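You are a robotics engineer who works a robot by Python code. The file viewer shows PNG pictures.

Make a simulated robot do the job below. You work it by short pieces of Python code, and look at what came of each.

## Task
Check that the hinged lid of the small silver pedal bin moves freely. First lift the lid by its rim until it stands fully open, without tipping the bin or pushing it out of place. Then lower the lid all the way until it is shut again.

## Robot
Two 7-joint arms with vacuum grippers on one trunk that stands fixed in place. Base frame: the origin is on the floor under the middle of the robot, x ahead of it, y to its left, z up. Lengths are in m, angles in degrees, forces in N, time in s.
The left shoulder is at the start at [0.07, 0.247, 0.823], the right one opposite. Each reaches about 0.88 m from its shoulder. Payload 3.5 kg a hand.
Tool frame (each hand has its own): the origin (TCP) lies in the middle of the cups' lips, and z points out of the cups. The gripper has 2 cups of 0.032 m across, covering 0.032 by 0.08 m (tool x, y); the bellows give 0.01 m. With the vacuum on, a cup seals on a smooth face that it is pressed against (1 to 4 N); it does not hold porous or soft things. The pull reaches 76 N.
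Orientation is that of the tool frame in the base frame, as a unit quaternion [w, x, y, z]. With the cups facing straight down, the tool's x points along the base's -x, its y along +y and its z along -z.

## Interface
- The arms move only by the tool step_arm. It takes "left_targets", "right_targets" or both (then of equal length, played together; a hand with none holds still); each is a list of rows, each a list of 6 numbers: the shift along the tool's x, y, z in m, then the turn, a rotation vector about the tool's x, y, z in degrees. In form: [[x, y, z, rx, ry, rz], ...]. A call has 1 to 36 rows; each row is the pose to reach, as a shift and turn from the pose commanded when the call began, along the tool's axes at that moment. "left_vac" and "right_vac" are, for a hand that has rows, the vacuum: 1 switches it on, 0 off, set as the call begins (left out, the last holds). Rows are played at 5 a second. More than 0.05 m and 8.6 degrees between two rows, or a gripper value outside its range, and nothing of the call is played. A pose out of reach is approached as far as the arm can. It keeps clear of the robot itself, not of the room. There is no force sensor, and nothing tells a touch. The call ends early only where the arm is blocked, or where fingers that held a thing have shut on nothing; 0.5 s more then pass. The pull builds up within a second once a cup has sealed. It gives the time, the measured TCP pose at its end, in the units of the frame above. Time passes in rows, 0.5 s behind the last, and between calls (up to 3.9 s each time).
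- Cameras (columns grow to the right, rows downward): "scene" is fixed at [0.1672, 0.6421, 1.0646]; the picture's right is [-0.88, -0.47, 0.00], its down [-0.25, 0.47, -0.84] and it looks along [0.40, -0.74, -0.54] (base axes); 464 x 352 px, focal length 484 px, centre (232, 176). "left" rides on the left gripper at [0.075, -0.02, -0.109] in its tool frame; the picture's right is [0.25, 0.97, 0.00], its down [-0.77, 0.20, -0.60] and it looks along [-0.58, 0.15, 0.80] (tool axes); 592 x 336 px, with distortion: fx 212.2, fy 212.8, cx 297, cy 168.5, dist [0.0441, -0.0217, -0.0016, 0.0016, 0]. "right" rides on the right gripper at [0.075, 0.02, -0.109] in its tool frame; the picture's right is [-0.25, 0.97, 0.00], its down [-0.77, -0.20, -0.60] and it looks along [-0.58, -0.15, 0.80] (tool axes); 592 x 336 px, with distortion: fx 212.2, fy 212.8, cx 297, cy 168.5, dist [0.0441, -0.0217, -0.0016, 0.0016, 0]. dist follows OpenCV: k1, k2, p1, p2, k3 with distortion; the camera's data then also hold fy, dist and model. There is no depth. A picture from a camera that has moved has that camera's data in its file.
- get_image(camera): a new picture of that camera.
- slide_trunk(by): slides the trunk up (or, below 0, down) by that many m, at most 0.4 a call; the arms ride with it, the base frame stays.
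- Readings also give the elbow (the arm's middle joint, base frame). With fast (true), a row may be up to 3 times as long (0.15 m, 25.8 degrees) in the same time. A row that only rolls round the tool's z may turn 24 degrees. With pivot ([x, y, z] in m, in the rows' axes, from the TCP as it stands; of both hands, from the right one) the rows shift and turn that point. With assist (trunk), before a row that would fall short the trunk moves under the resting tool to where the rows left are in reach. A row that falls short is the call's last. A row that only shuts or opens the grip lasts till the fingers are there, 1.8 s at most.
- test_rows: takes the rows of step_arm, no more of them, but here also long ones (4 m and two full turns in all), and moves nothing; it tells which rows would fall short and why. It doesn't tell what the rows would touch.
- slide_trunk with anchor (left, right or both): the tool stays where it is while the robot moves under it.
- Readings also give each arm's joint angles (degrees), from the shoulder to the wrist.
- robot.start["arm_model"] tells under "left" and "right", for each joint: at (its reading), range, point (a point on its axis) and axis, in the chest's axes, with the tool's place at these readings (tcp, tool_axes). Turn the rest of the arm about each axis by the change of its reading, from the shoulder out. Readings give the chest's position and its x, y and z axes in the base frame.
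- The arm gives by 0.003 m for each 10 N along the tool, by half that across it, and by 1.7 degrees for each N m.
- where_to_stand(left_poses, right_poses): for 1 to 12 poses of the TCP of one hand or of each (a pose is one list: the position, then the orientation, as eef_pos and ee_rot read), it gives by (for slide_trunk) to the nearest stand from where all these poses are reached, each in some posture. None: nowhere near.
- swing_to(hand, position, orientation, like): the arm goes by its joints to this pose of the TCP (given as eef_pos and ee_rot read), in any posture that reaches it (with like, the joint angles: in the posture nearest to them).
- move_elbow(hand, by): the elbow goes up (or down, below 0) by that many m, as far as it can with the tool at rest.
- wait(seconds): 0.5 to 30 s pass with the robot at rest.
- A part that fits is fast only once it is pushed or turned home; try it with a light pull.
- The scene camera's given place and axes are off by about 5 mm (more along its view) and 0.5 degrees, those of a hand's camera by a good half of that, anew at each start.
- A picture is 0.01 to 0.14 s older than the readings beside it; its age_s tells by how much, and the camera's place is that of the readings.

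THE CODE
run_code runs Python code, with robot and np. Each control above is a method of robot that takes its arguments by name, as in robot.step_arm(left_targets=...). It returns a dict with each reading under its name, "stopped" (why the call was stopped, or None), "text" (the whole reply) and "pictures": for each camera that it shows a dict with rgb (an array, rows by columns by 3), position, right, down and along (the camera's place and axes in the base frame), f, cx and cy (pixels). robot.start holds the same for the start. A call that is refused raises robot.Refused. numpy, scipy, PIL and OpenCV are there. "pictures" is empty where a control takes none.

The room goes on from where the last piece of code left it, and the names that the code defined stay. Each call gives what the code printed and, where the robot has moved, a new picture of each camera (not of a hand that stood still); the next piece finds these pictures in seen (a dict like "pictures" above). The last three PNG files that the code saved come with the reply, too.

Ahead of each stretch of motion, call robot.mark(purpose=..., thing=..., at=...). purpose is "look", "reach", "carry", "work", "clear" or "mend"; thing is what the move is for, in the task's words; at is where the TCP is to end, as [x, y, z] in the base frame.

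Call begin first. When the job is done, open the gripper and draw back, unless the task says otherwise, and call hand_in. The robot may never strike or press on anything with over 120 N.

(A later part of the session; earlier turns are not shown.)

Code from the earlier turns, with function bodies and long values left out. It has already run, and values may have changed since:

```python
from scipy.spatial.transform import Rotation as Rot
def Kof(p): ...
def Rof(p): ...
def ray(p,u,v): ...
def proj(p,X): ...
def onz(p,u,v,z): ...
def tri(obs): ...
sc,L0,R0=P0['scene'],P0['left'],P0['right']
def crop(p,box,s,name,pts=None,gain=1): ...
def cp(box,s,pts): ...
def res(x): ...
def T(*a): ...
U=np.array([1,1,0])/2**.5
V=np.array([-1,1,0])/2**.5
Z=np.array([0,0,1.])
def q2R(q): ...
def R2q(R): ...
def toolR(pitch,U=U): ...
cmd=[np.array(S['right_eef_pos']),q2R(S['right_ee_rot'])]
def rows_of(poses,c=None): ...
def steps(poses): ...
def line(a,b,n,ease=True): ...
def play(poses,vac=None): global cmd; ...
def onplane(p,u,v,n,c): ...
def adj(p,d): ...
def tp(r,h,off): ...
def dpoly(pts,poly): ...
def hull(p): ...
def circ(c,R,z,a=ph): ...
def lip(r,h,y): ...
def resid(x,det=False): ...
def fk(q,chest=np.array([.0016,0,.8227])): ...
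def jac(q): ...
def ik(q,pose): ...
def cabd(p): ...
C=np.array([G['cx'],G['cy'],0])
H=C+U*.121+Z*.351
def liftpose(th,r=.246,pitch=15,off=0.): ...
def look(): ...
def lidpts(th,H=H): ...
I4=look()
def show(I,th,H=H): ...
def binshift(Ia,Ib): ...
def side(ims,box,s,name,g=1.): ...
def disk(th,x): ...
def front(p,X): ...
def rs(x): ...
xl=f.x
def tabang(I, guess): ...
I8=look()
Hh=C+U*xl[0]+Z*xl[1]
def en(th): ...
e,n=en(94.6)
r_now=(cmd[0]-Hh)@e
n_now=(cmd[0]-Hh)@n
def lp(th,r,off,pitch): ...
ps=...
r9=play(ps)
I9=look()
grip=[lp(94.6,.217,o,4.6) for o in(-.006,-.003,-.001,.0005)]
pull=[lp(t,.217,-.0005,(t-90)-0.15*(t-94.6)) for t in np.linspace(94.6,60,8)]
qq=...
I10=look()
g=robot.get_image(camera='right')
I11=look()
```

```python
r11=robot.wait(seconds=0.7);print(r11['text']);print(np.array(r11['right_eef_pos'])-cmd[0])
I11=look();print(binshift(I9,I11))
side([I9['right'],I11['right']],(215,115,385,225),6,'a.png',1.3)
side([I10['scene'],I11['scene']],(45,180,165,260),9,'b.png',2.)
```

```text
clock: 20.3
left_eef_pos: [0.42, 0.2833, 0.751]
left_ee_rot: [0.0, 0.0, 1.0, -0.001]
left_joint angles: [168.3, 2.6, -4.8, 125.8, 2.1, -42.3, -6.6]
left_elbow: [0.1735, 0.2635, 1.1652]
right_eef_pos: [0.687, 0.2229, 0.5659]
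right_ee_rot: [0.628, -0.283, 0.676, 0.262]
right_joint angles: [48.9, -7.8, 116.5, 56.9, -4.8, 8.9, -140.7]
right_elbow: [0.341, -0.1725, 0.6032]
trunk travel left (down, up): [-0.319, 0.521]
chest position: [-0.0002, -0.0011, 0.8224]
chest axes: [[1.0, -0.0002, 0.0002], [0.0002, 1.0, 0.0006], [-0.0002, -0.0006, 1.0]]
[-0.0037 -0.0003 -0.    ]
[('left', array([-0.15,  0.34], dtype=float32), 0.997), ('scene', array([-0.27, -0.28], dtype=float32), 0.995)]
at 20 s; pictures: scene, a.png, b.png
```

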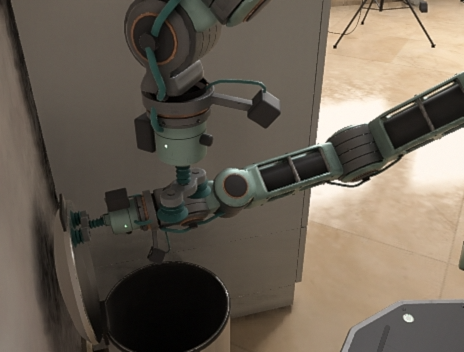

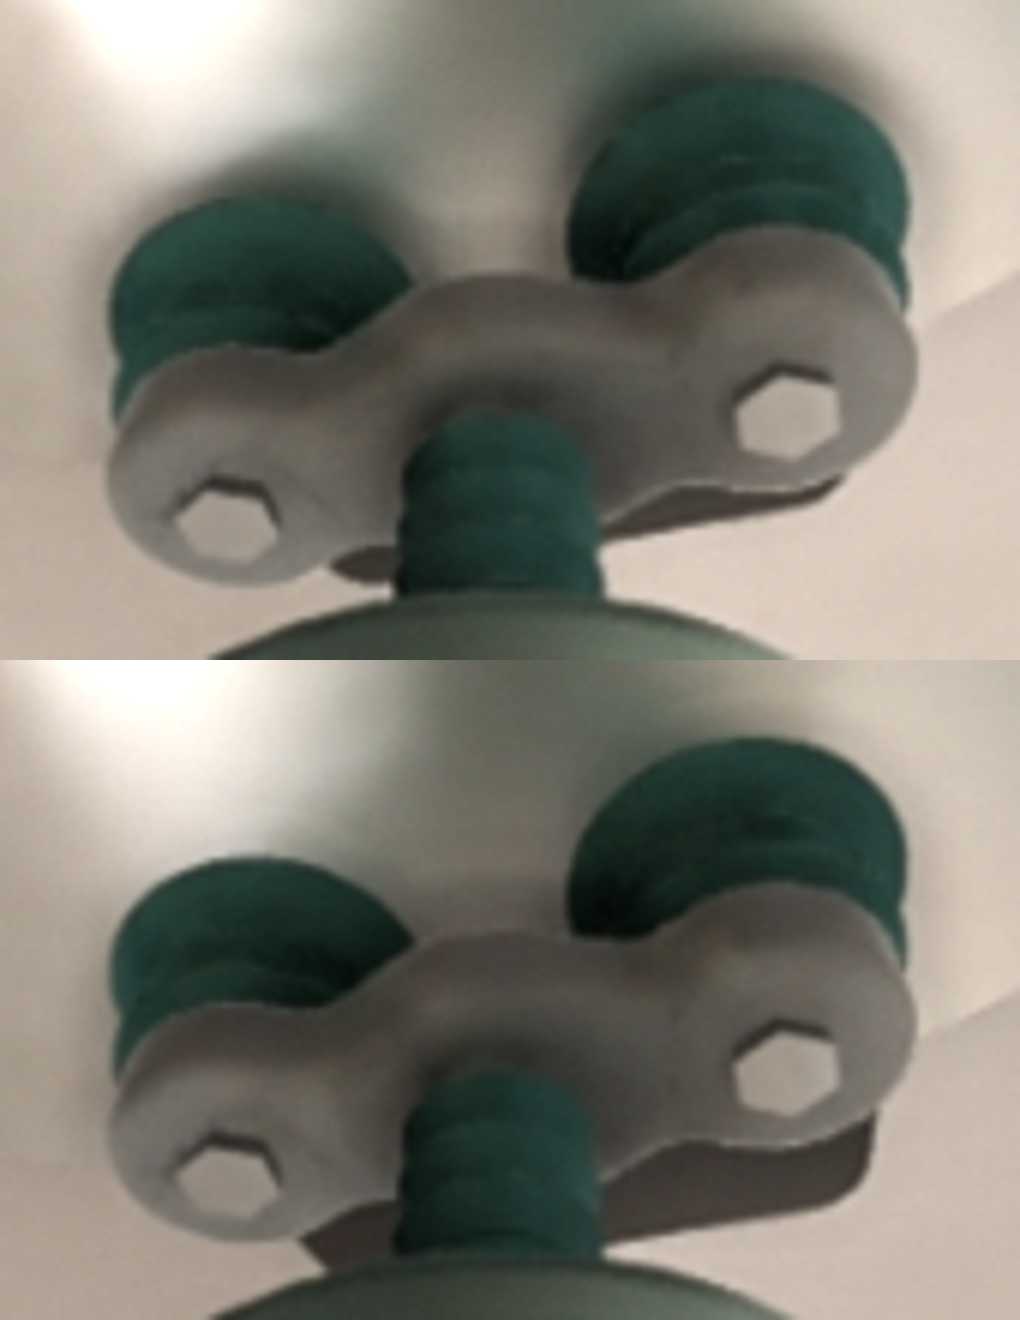

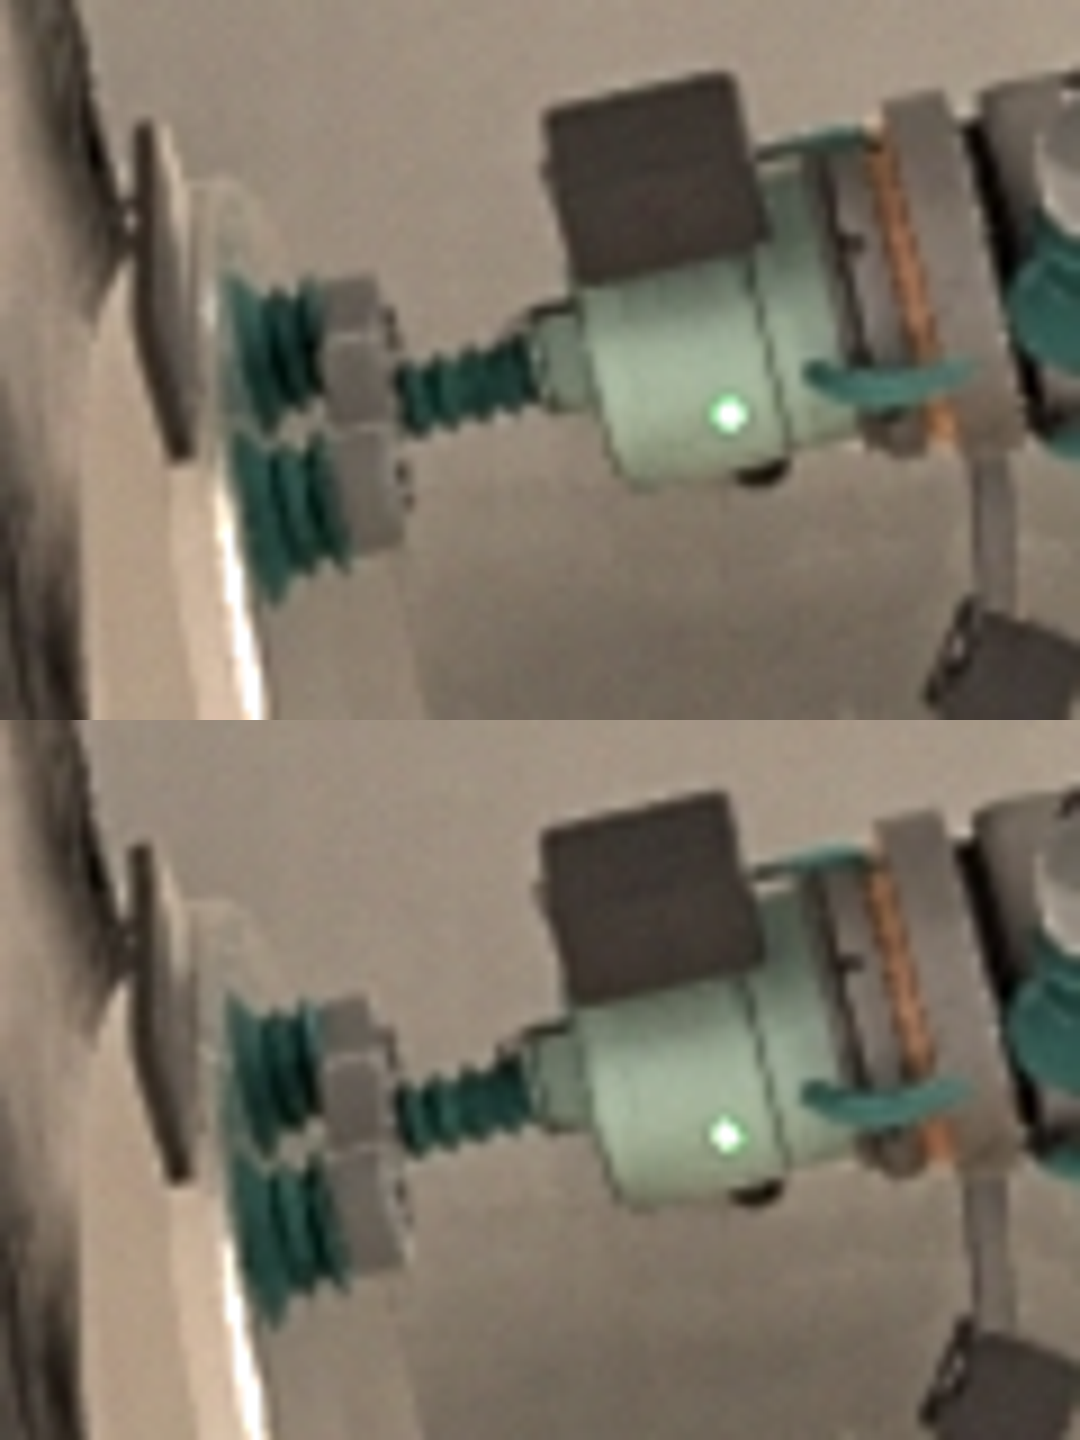

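```python
e,n=en(95)
pg=cmd[0]-n*.003;Rg=cmd[1]
print((pg-Hh)@e,(pg-Hh)@n)
def held(th):
    Q=Rot.from_rotvec(V*np.radians(th-95));return (Hh+Q.apply(pg-Hh),Q*Rg)
ps=[held(t) for t in[94.3,92.5,90,86.5,82.5,78.5,74.5,70.5,66.5,63,60,58]]
robot.mark(purpose='work',thing='lid of the pedal bin, lowered',at=ps[-1][0].tolist())
r12=play(ps)
I12=look();print(binshift(I9,I12))
crop(I12['scene'],(40,140,320,352),5,'a.png',proj(I12['scene'],np.r_[disk(58,xl)[::3],disk(0,xl)[::3]]),1.6)
crop(I12['left'],(105,0,325,230),5,'b.png',proj(I12['left'],np.r_[disk(58,xl)[::3],disk(0,xl)[::3]]))
```

```text
0.21699820249321958 -0.004014945669305061
max step (np.float64(0.015148848404421354), np.float64(4.000000000000004))
clock: 23.2
left_eef_pos: [0.4196, 0.2847, 0.7505]
left_ee_rot: [-0.001, 0.0, 1.0, -0.001]
left_joint angles: [168.2, 2.6, -4.8, 125.8, 2.1, -42.2, -6.6]
left_elbow: [0.1735, 0.2635, 1.1652]
right_eef_pos: [0.5923, 0.1258, 0.529]
right_ee_rot: [0.811, -0.184, 0.441, 0.337]
right_joint angles: [29.2, -2.5, 116.4, 57.4, -33.1, -37.8, -144.1]
right_elbow: [0.2569, -0.2056, 0.5198]
right joints allow a turn about the tool's z of: [100.0, -80.0]
trunk travel left (down, up): [-0.319, 0.521]
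chest position: [0.0013, -0.0009, 0.8242]
chest axes: [[1.0, -0.0002, -0.001], [0.0002, 1.0, 0.0001], [0.001, -0.0001, 1.0]]
err [-0.002  -0.001  -0.0026] [-0.1783 -0.4988  0.0316]
[('left', array([-0.31, -0.06], dtype=float32), 0.947), ('scene', array([-0.05, -0.39], dtype=float32), 0.939)]
at 23 s; pictures: scene, right, a.png, b.png
```

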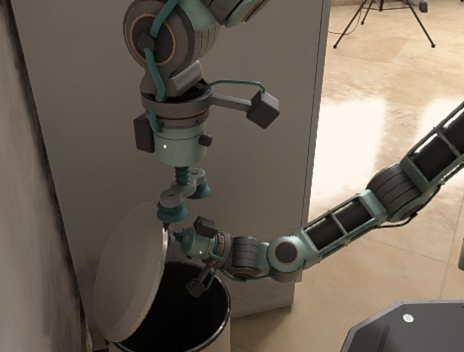

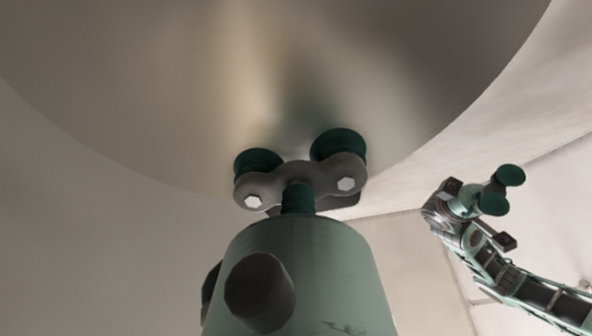

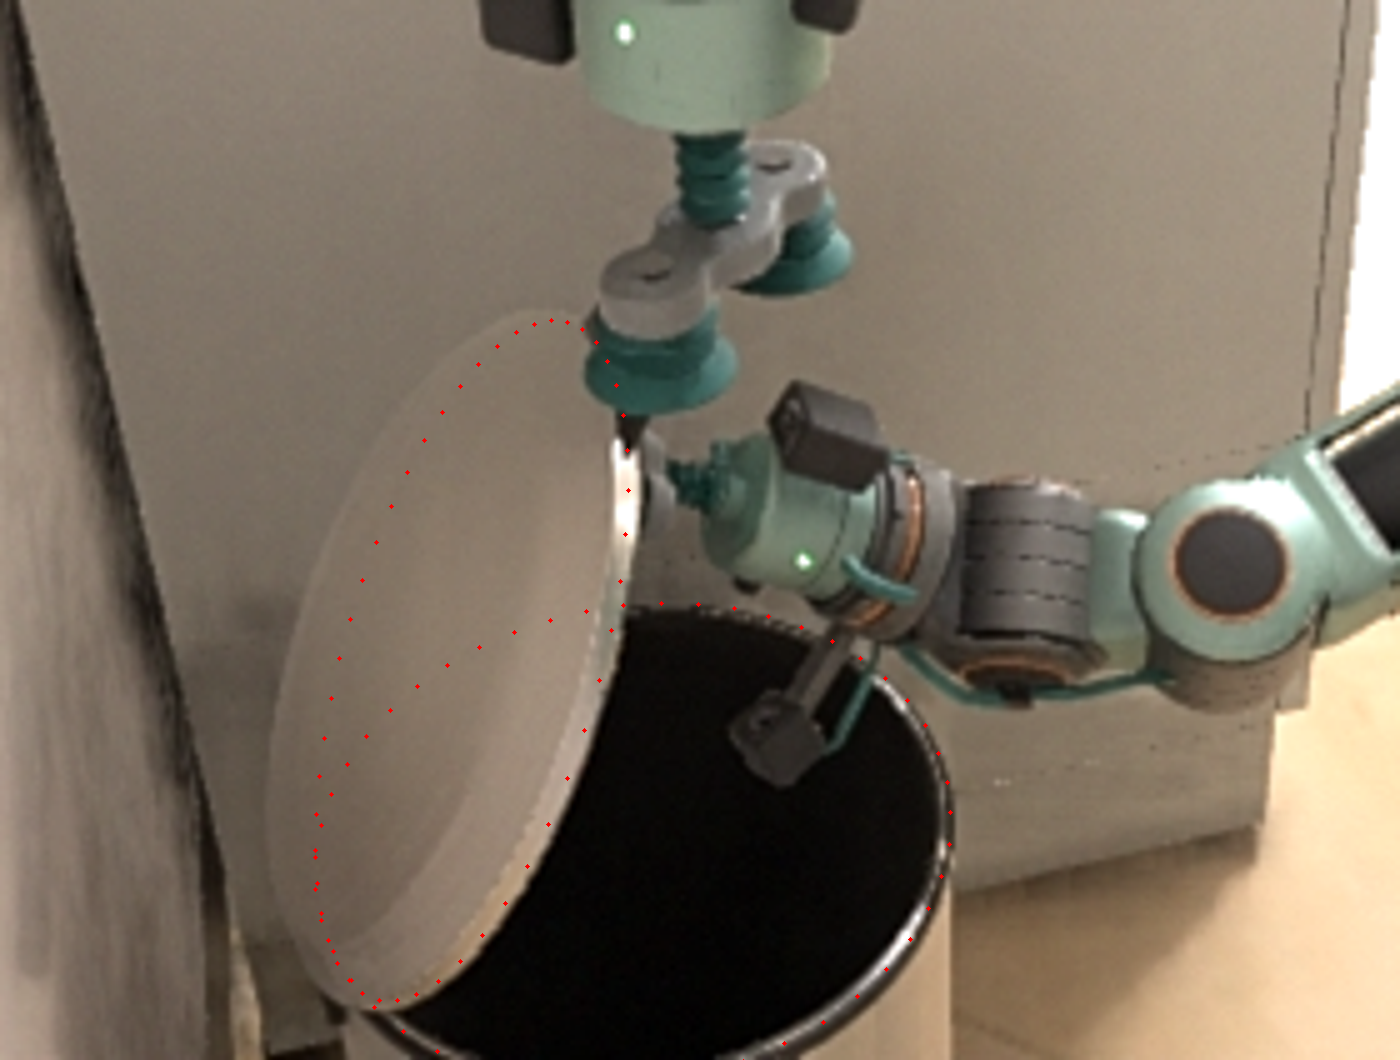

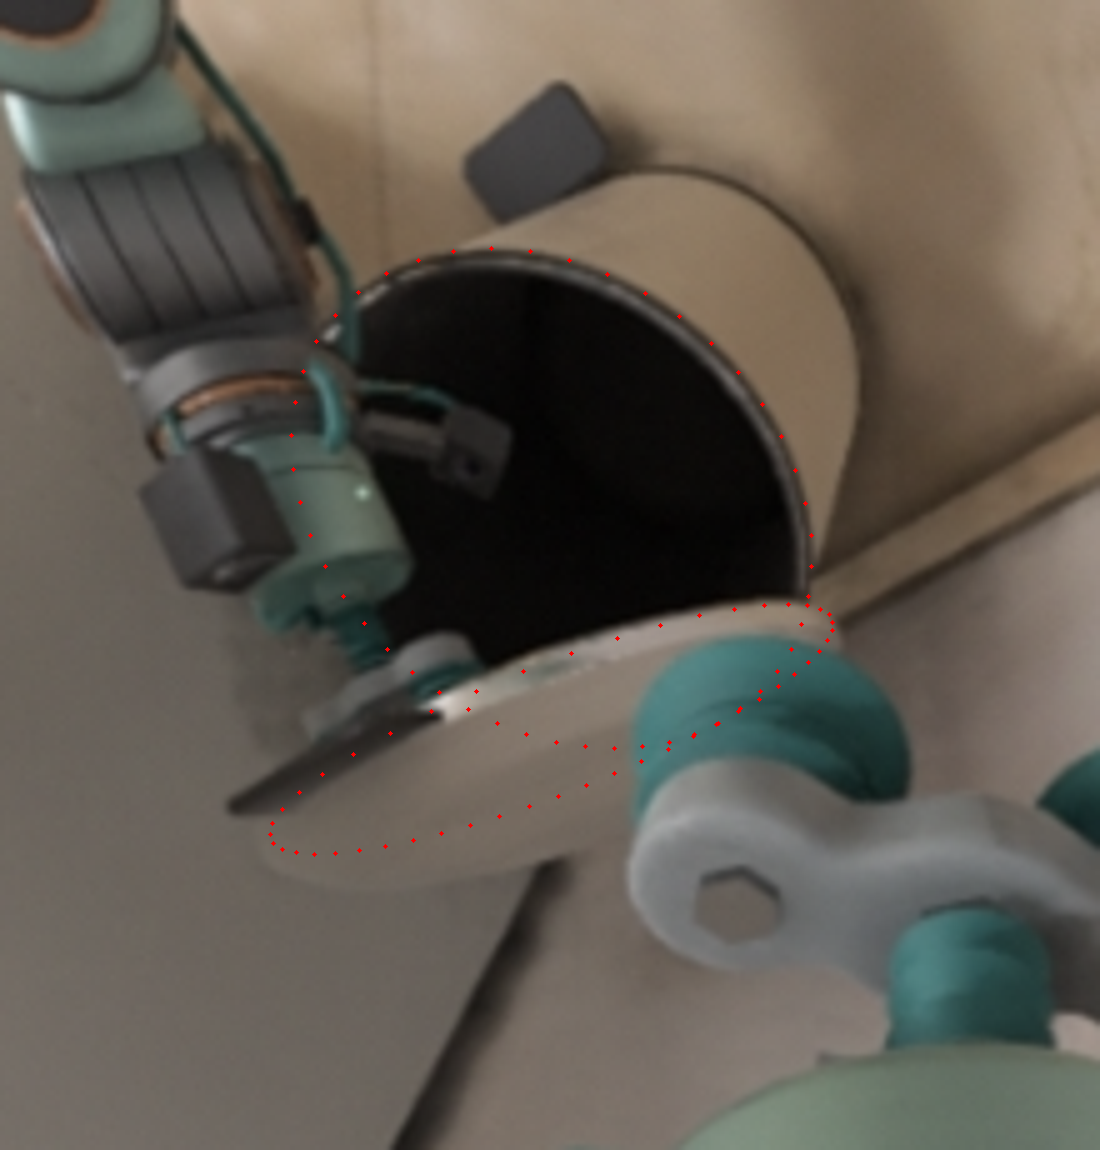

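```python
ul=cmd[0]-cmd[1].apply([.016,0,0])-H
r0_=np.hypot(ul@U,ul@Z);t0_=np.degrees(np.arctan2(ul@Z,-ul@U))+np.degrees(.002/r0_);print(r0_,t0_)
s=np.arange(1,12)/11;s=.5*s+.5*(3*s*s-2*s**3)
ps=[liftpose(t0_+(36-t0_)*a,r=r0_+(.248-r0_)*a,pitch=-32.4+(8+32.4)*a) for a in s]
robot.mark(purpose='work',thing='lid of the pedal bin, lowered',at=ps[-1][0].tolist())
r13=play([tuple(cmd)]*3+ps,vac=0);print(cabd(r13['right_elbow']))
I13=look()
crop(I13['scene'],(40,140,320,352),5,'a.png',proj(I13['scene'],np.r_[disk(35,xl)[::3],disk(0,xl)[::3]]),1.6)
crop(I13['left'],(105,0,325,230),5,'b.png',proj(I13['left'],np.r_[disk(35,xl)[::3],disk(0,xl)[::3]]))
```

```text
0.23040081310160845 57.88677864341052
max step (np.float64(0.01174745839875859), np.float64(4.5833208114199895))
clock: 26.9
left_eef_pos: [0.4192, 0.2848, 0.7508]
left_ee_rot: [0.0, 0.0, 1.0, -0.001]
left_joint angles: [168.3, 2.6, -4.8, 125.8, 2.1, -42.3, -6.6]
left_elbow: [0.1735, 0.2635, 1.1652]
right_eef_pos: [0.5317, 0.0639, 0.4789]
right_ee_rot: [0.606, -0.289, 0.698, 0.25]
right_joint angles: [27.8, 23.1, 109.9, 100.3, -14.8, 17.9, -146.7]
right_elbow: [0.2374, -0.3569, 0.5264]
right joints allow a turn about the tool's z of: [340.0, -90.0]
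trunk travel left (down, up): [-0.319, 0.521]
chest position: [0.0008, -0.0009, 0.8238]
chest axes: [[1.0, 0.0, -0.0002], [0.0, 1.0, 0.0], [0.0002, 0.0, 1.0]]
err [-0.0001 -0.0004 -0.0004] [ 0.0894  0.1014 -0.0607]
0.22944448130212236
at 27 s; pictures: scene, right, a.png, b.png
```

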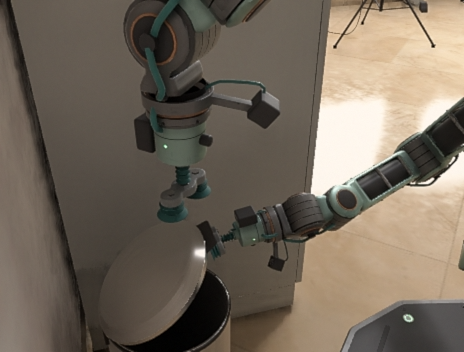

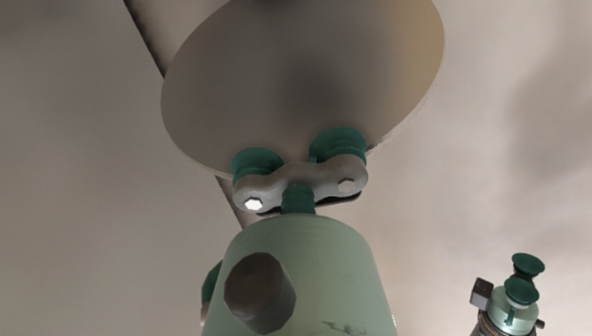

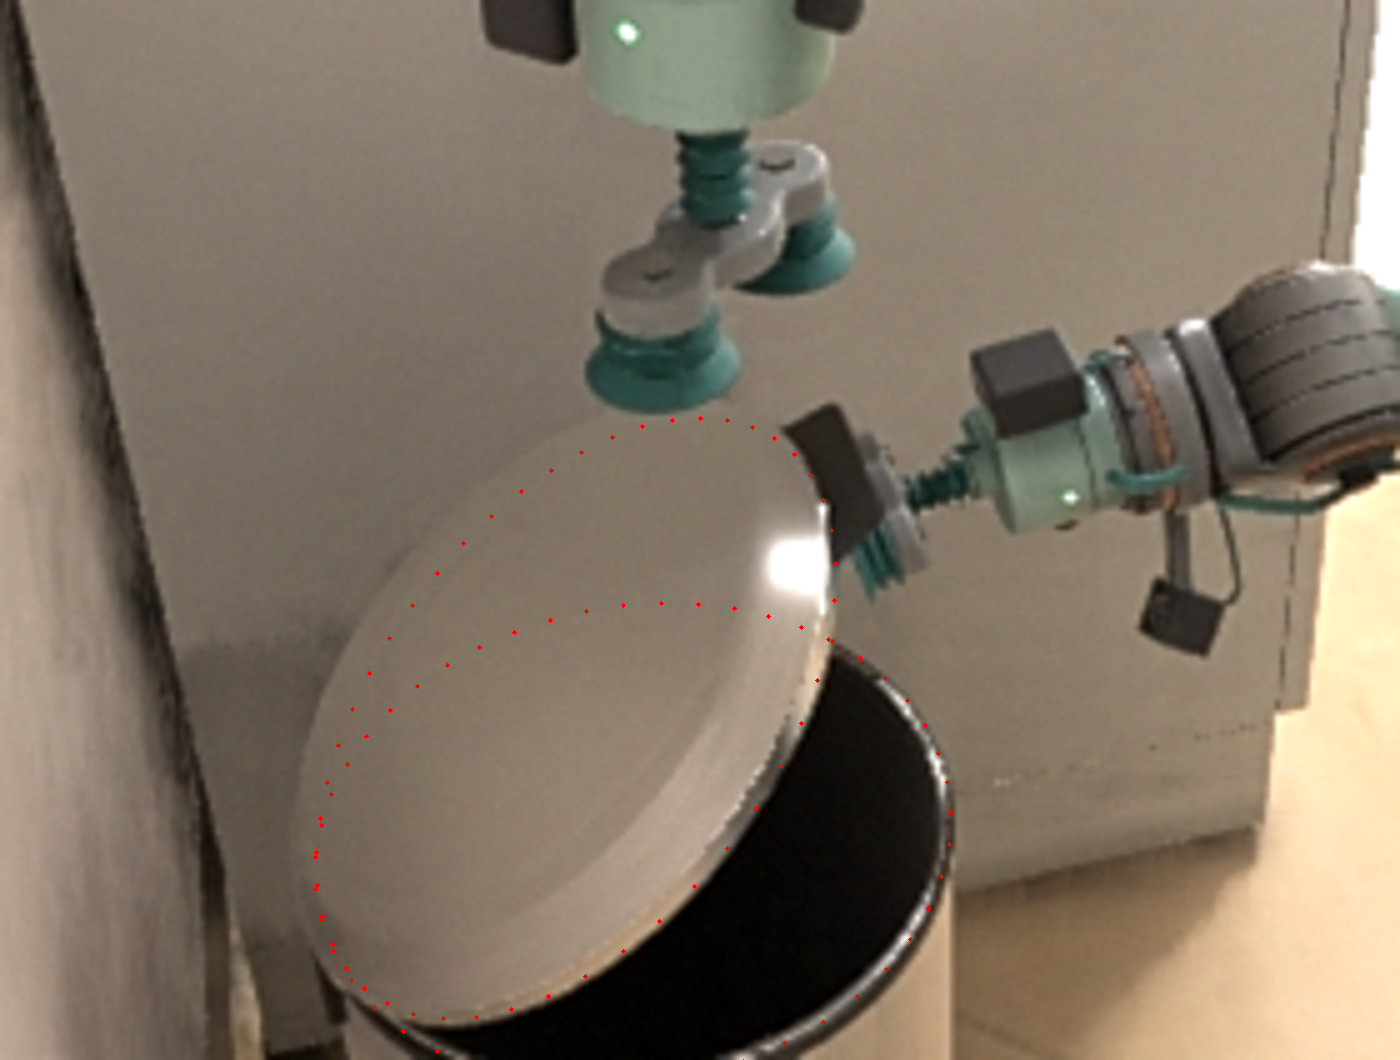

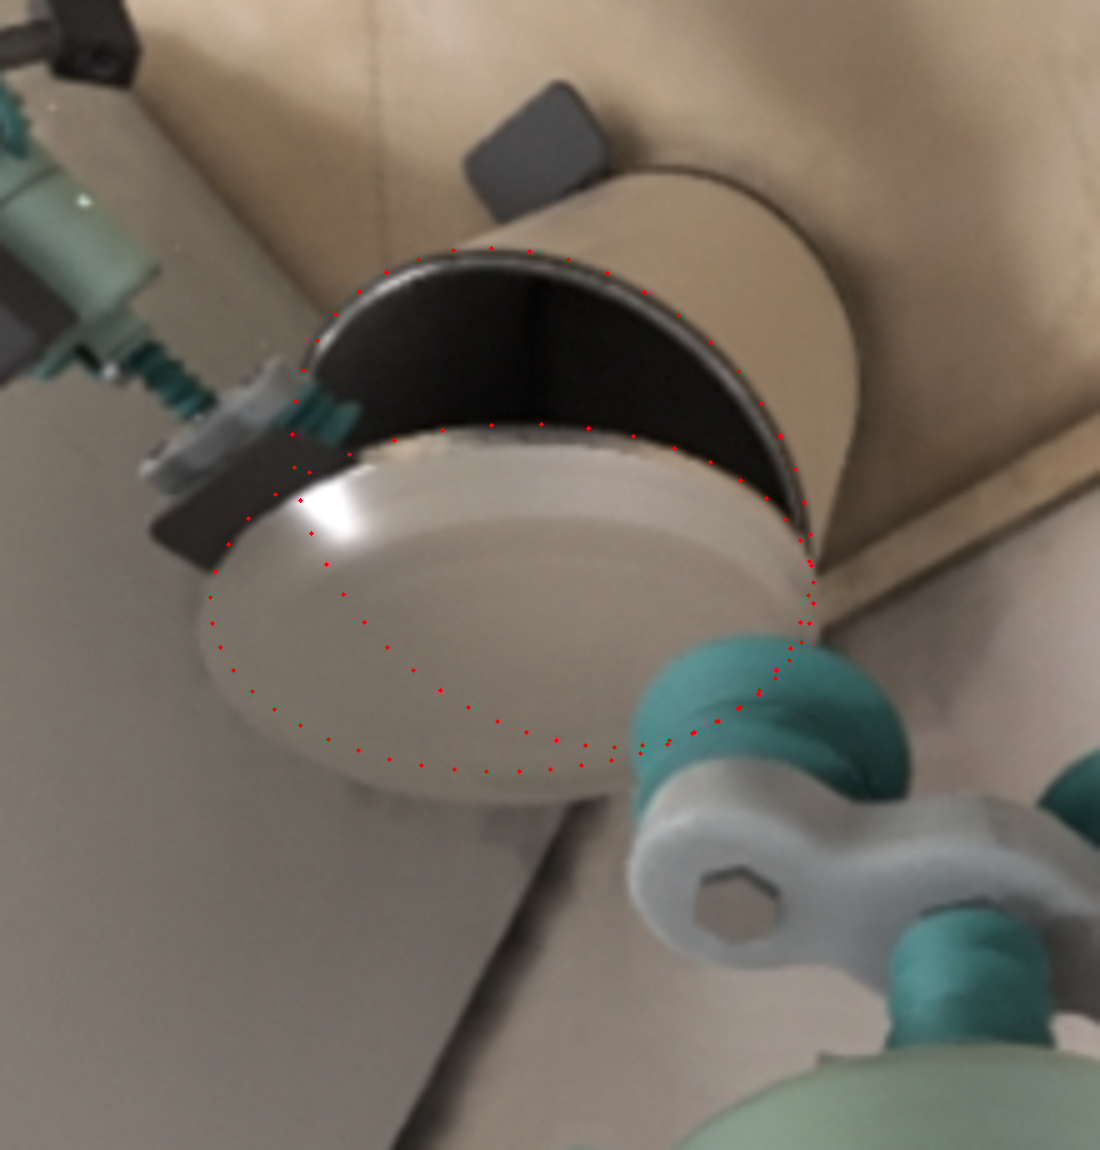

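```python
ths=[34.5,32,28.5,25,21.5,18,14.5,11.5,8.5,6,4,2.3,1,-0.2,-1.3,-2.5]
ps=[liftpose(t,r=np.interp(t,[15,36],[.2495,.248]),pitch=np.interp(t,[12,36],[15,8])) for t in ths]
robot.mark(purpose='work',thing='lid of the pedal bin, lowered shut',at=ps[-1][0].tolist())
r14=play(ps)
if r14['stopped'] is None:
    ps=[(C-U*a+Z*z,toolR(15)) for a,z in[(.142,.322),(.162,.323),(.19,.331),(.22,.347),(.245,.367),(.26,.382),(.265,.388)]]
    robot.mark(purpose='clear',thing='pedal bin',at=ps[-1][0].tolist())
    r15=play(ps)
I15=look()
side([sc,I15['scene']],(85,245,260,352),6,'a.png',1.5)
side([L0,I15['left']],(145,5,295,130),5,'b.png')
crop(I15['right'],(190,60,420,200),6,'c.png',proj(I15['right'],disk(0,xl)[::3]))
```

```text
max step (np.float64(0.015277457252792415), np.float64(1.020833333333351))
clock: 30.5
left_eef_pos: [0.4191, 0.2848, 0.7508]
left_ee_rot: [0.0, 0.0, 1.0, -0.001]
left_joint angles: [168.3, 2.6, -4.8, 125.8, 2.1, -42.3, -6.6]
left_elbow: [0.1735, 0.2635, 1.1652]
right_eef_pos: [0.4959, 0.0303, 0.323]
right_ee_rot: [0.563, -0.303, 0.733, 0.233]
right_joint angles: [20.6, 22.2, 105.7, 82.3, -18.0, 3.5, -147.2]
right_elbow: [0.1979, -0.3528, 0.5075]
right joints allow a turn about the tool's z of: [340.0, -110.0]
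trunk travel left (down, up): [-0.319, 0.521]
chest position: [0.0002, 0.0006, 0.8235]
chest axes: [[1.0, 0.0, -0.0001], [0.0, 1.0, 0.0], [0.0001, 0.0, 1.0]]
err [-0.0011  0.0009  0.0003] [ 0.0568 -0.0635  0.0389]
max step (np.float64(0.033999999999999954), np.float64(0.0))
clock: 32.2
left_eef_pos: [0.4202, 0.2844, 0.7497]
left_ee_rot: [0.0, 0.0, 1.0, -0.001]
left_joint angles: [168.2, 2.6, -4.8, 125.8, 2.1, -42.2, -6.6]
left_elbow: [0.1743, 0.2661, 1.1686]
right_eef_pos: [0.4027, -0.0643, 0.3878]
right_ee_rot: [0.562, -0.303, 0.733, 0.233]
right_joint angles: [11.9, 43.6, 104.9, 111.2, -23.7, 8.7, -151.4]
right_elbow: [0.1343, -0.4683, 0.5519]
right joints allow a turn about the tool's z of: [330.0, -20.0]
trunk travel left (down, up): [-0.319, 0.521]
chest position: [-0.0004, -0.0007, 0.8234]
chest axes: [[1.0, 0.0, -0.0001], [0.0, 1.0, 0.0001], [0.0001, -0.0001, 1.0]]
err [-0.0004  0.0001 -0.0002] [0.0221 0.0205 0.0656]
at 32 s; pictures: scene, right, a.png, b.png, c.png
```

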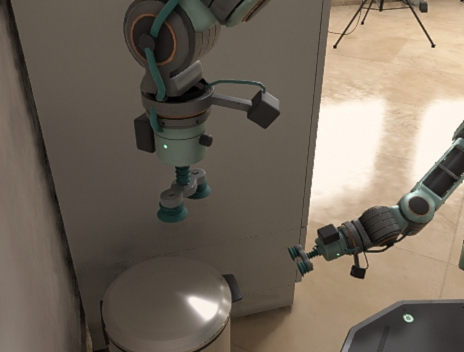

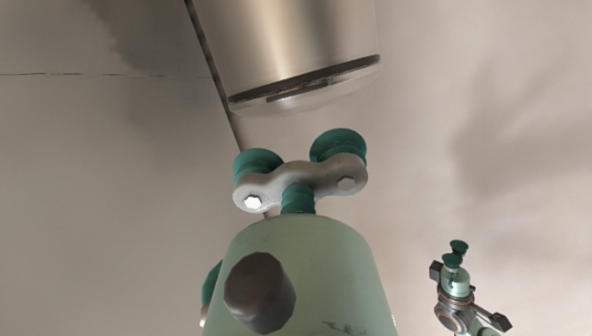

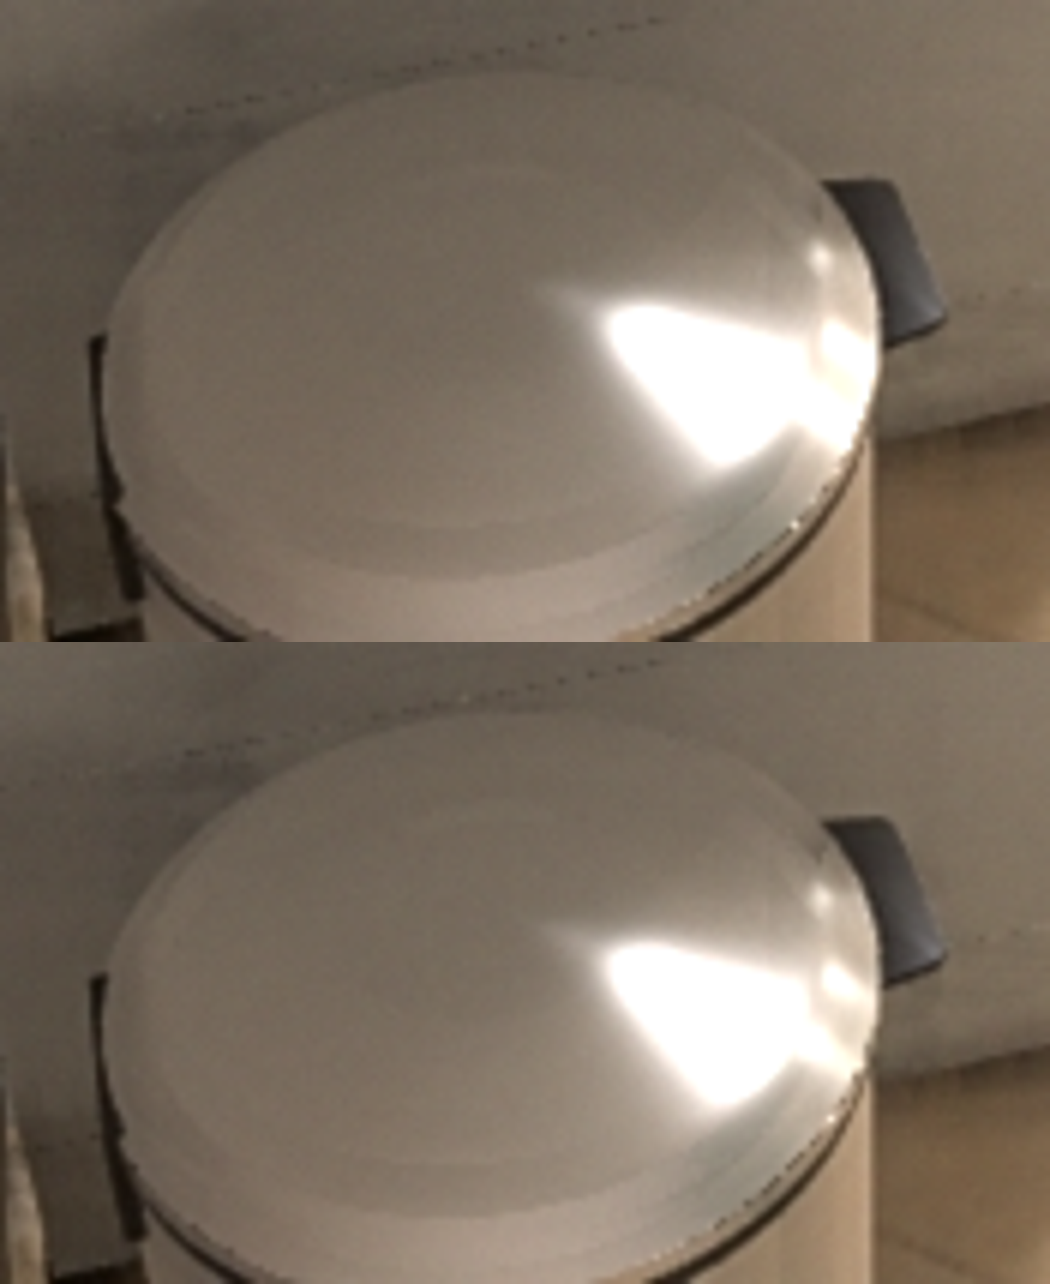

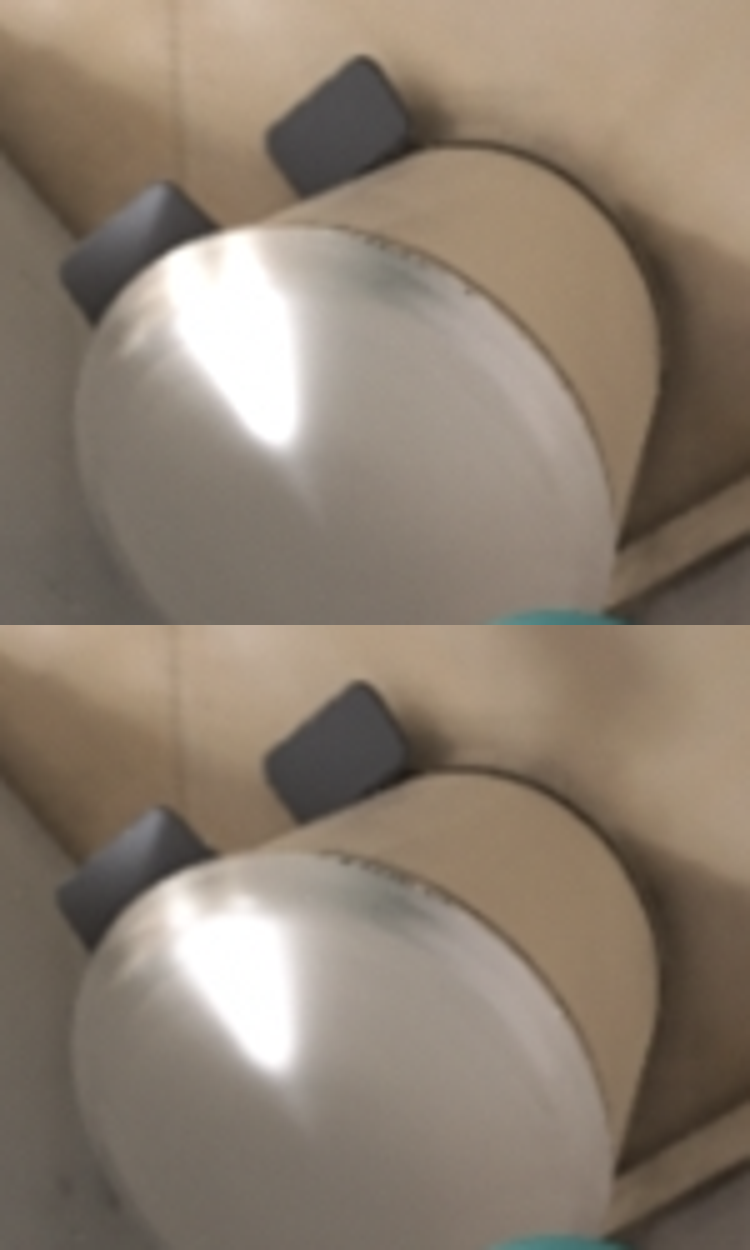

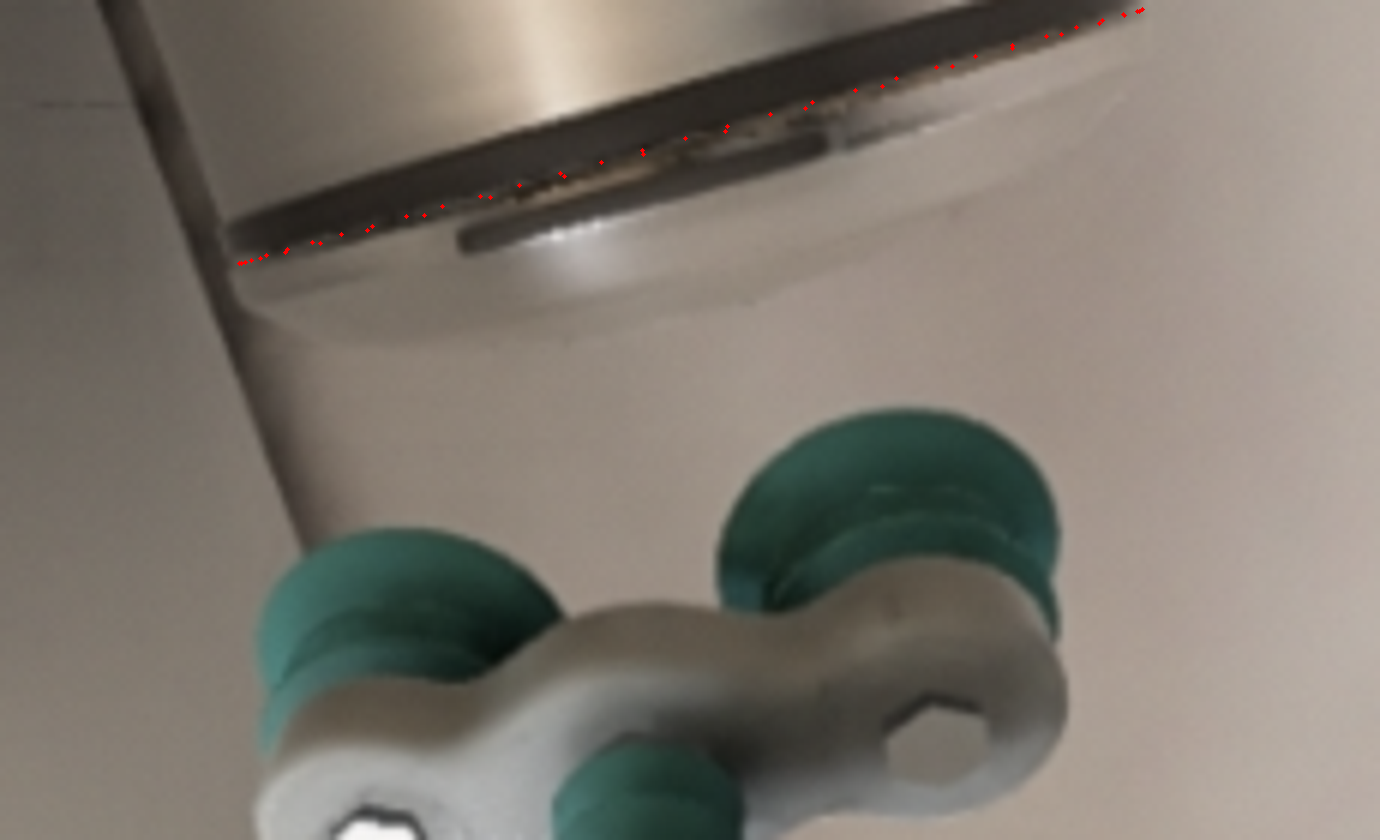

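Request:
hand_in()

```text
Handed in.
```

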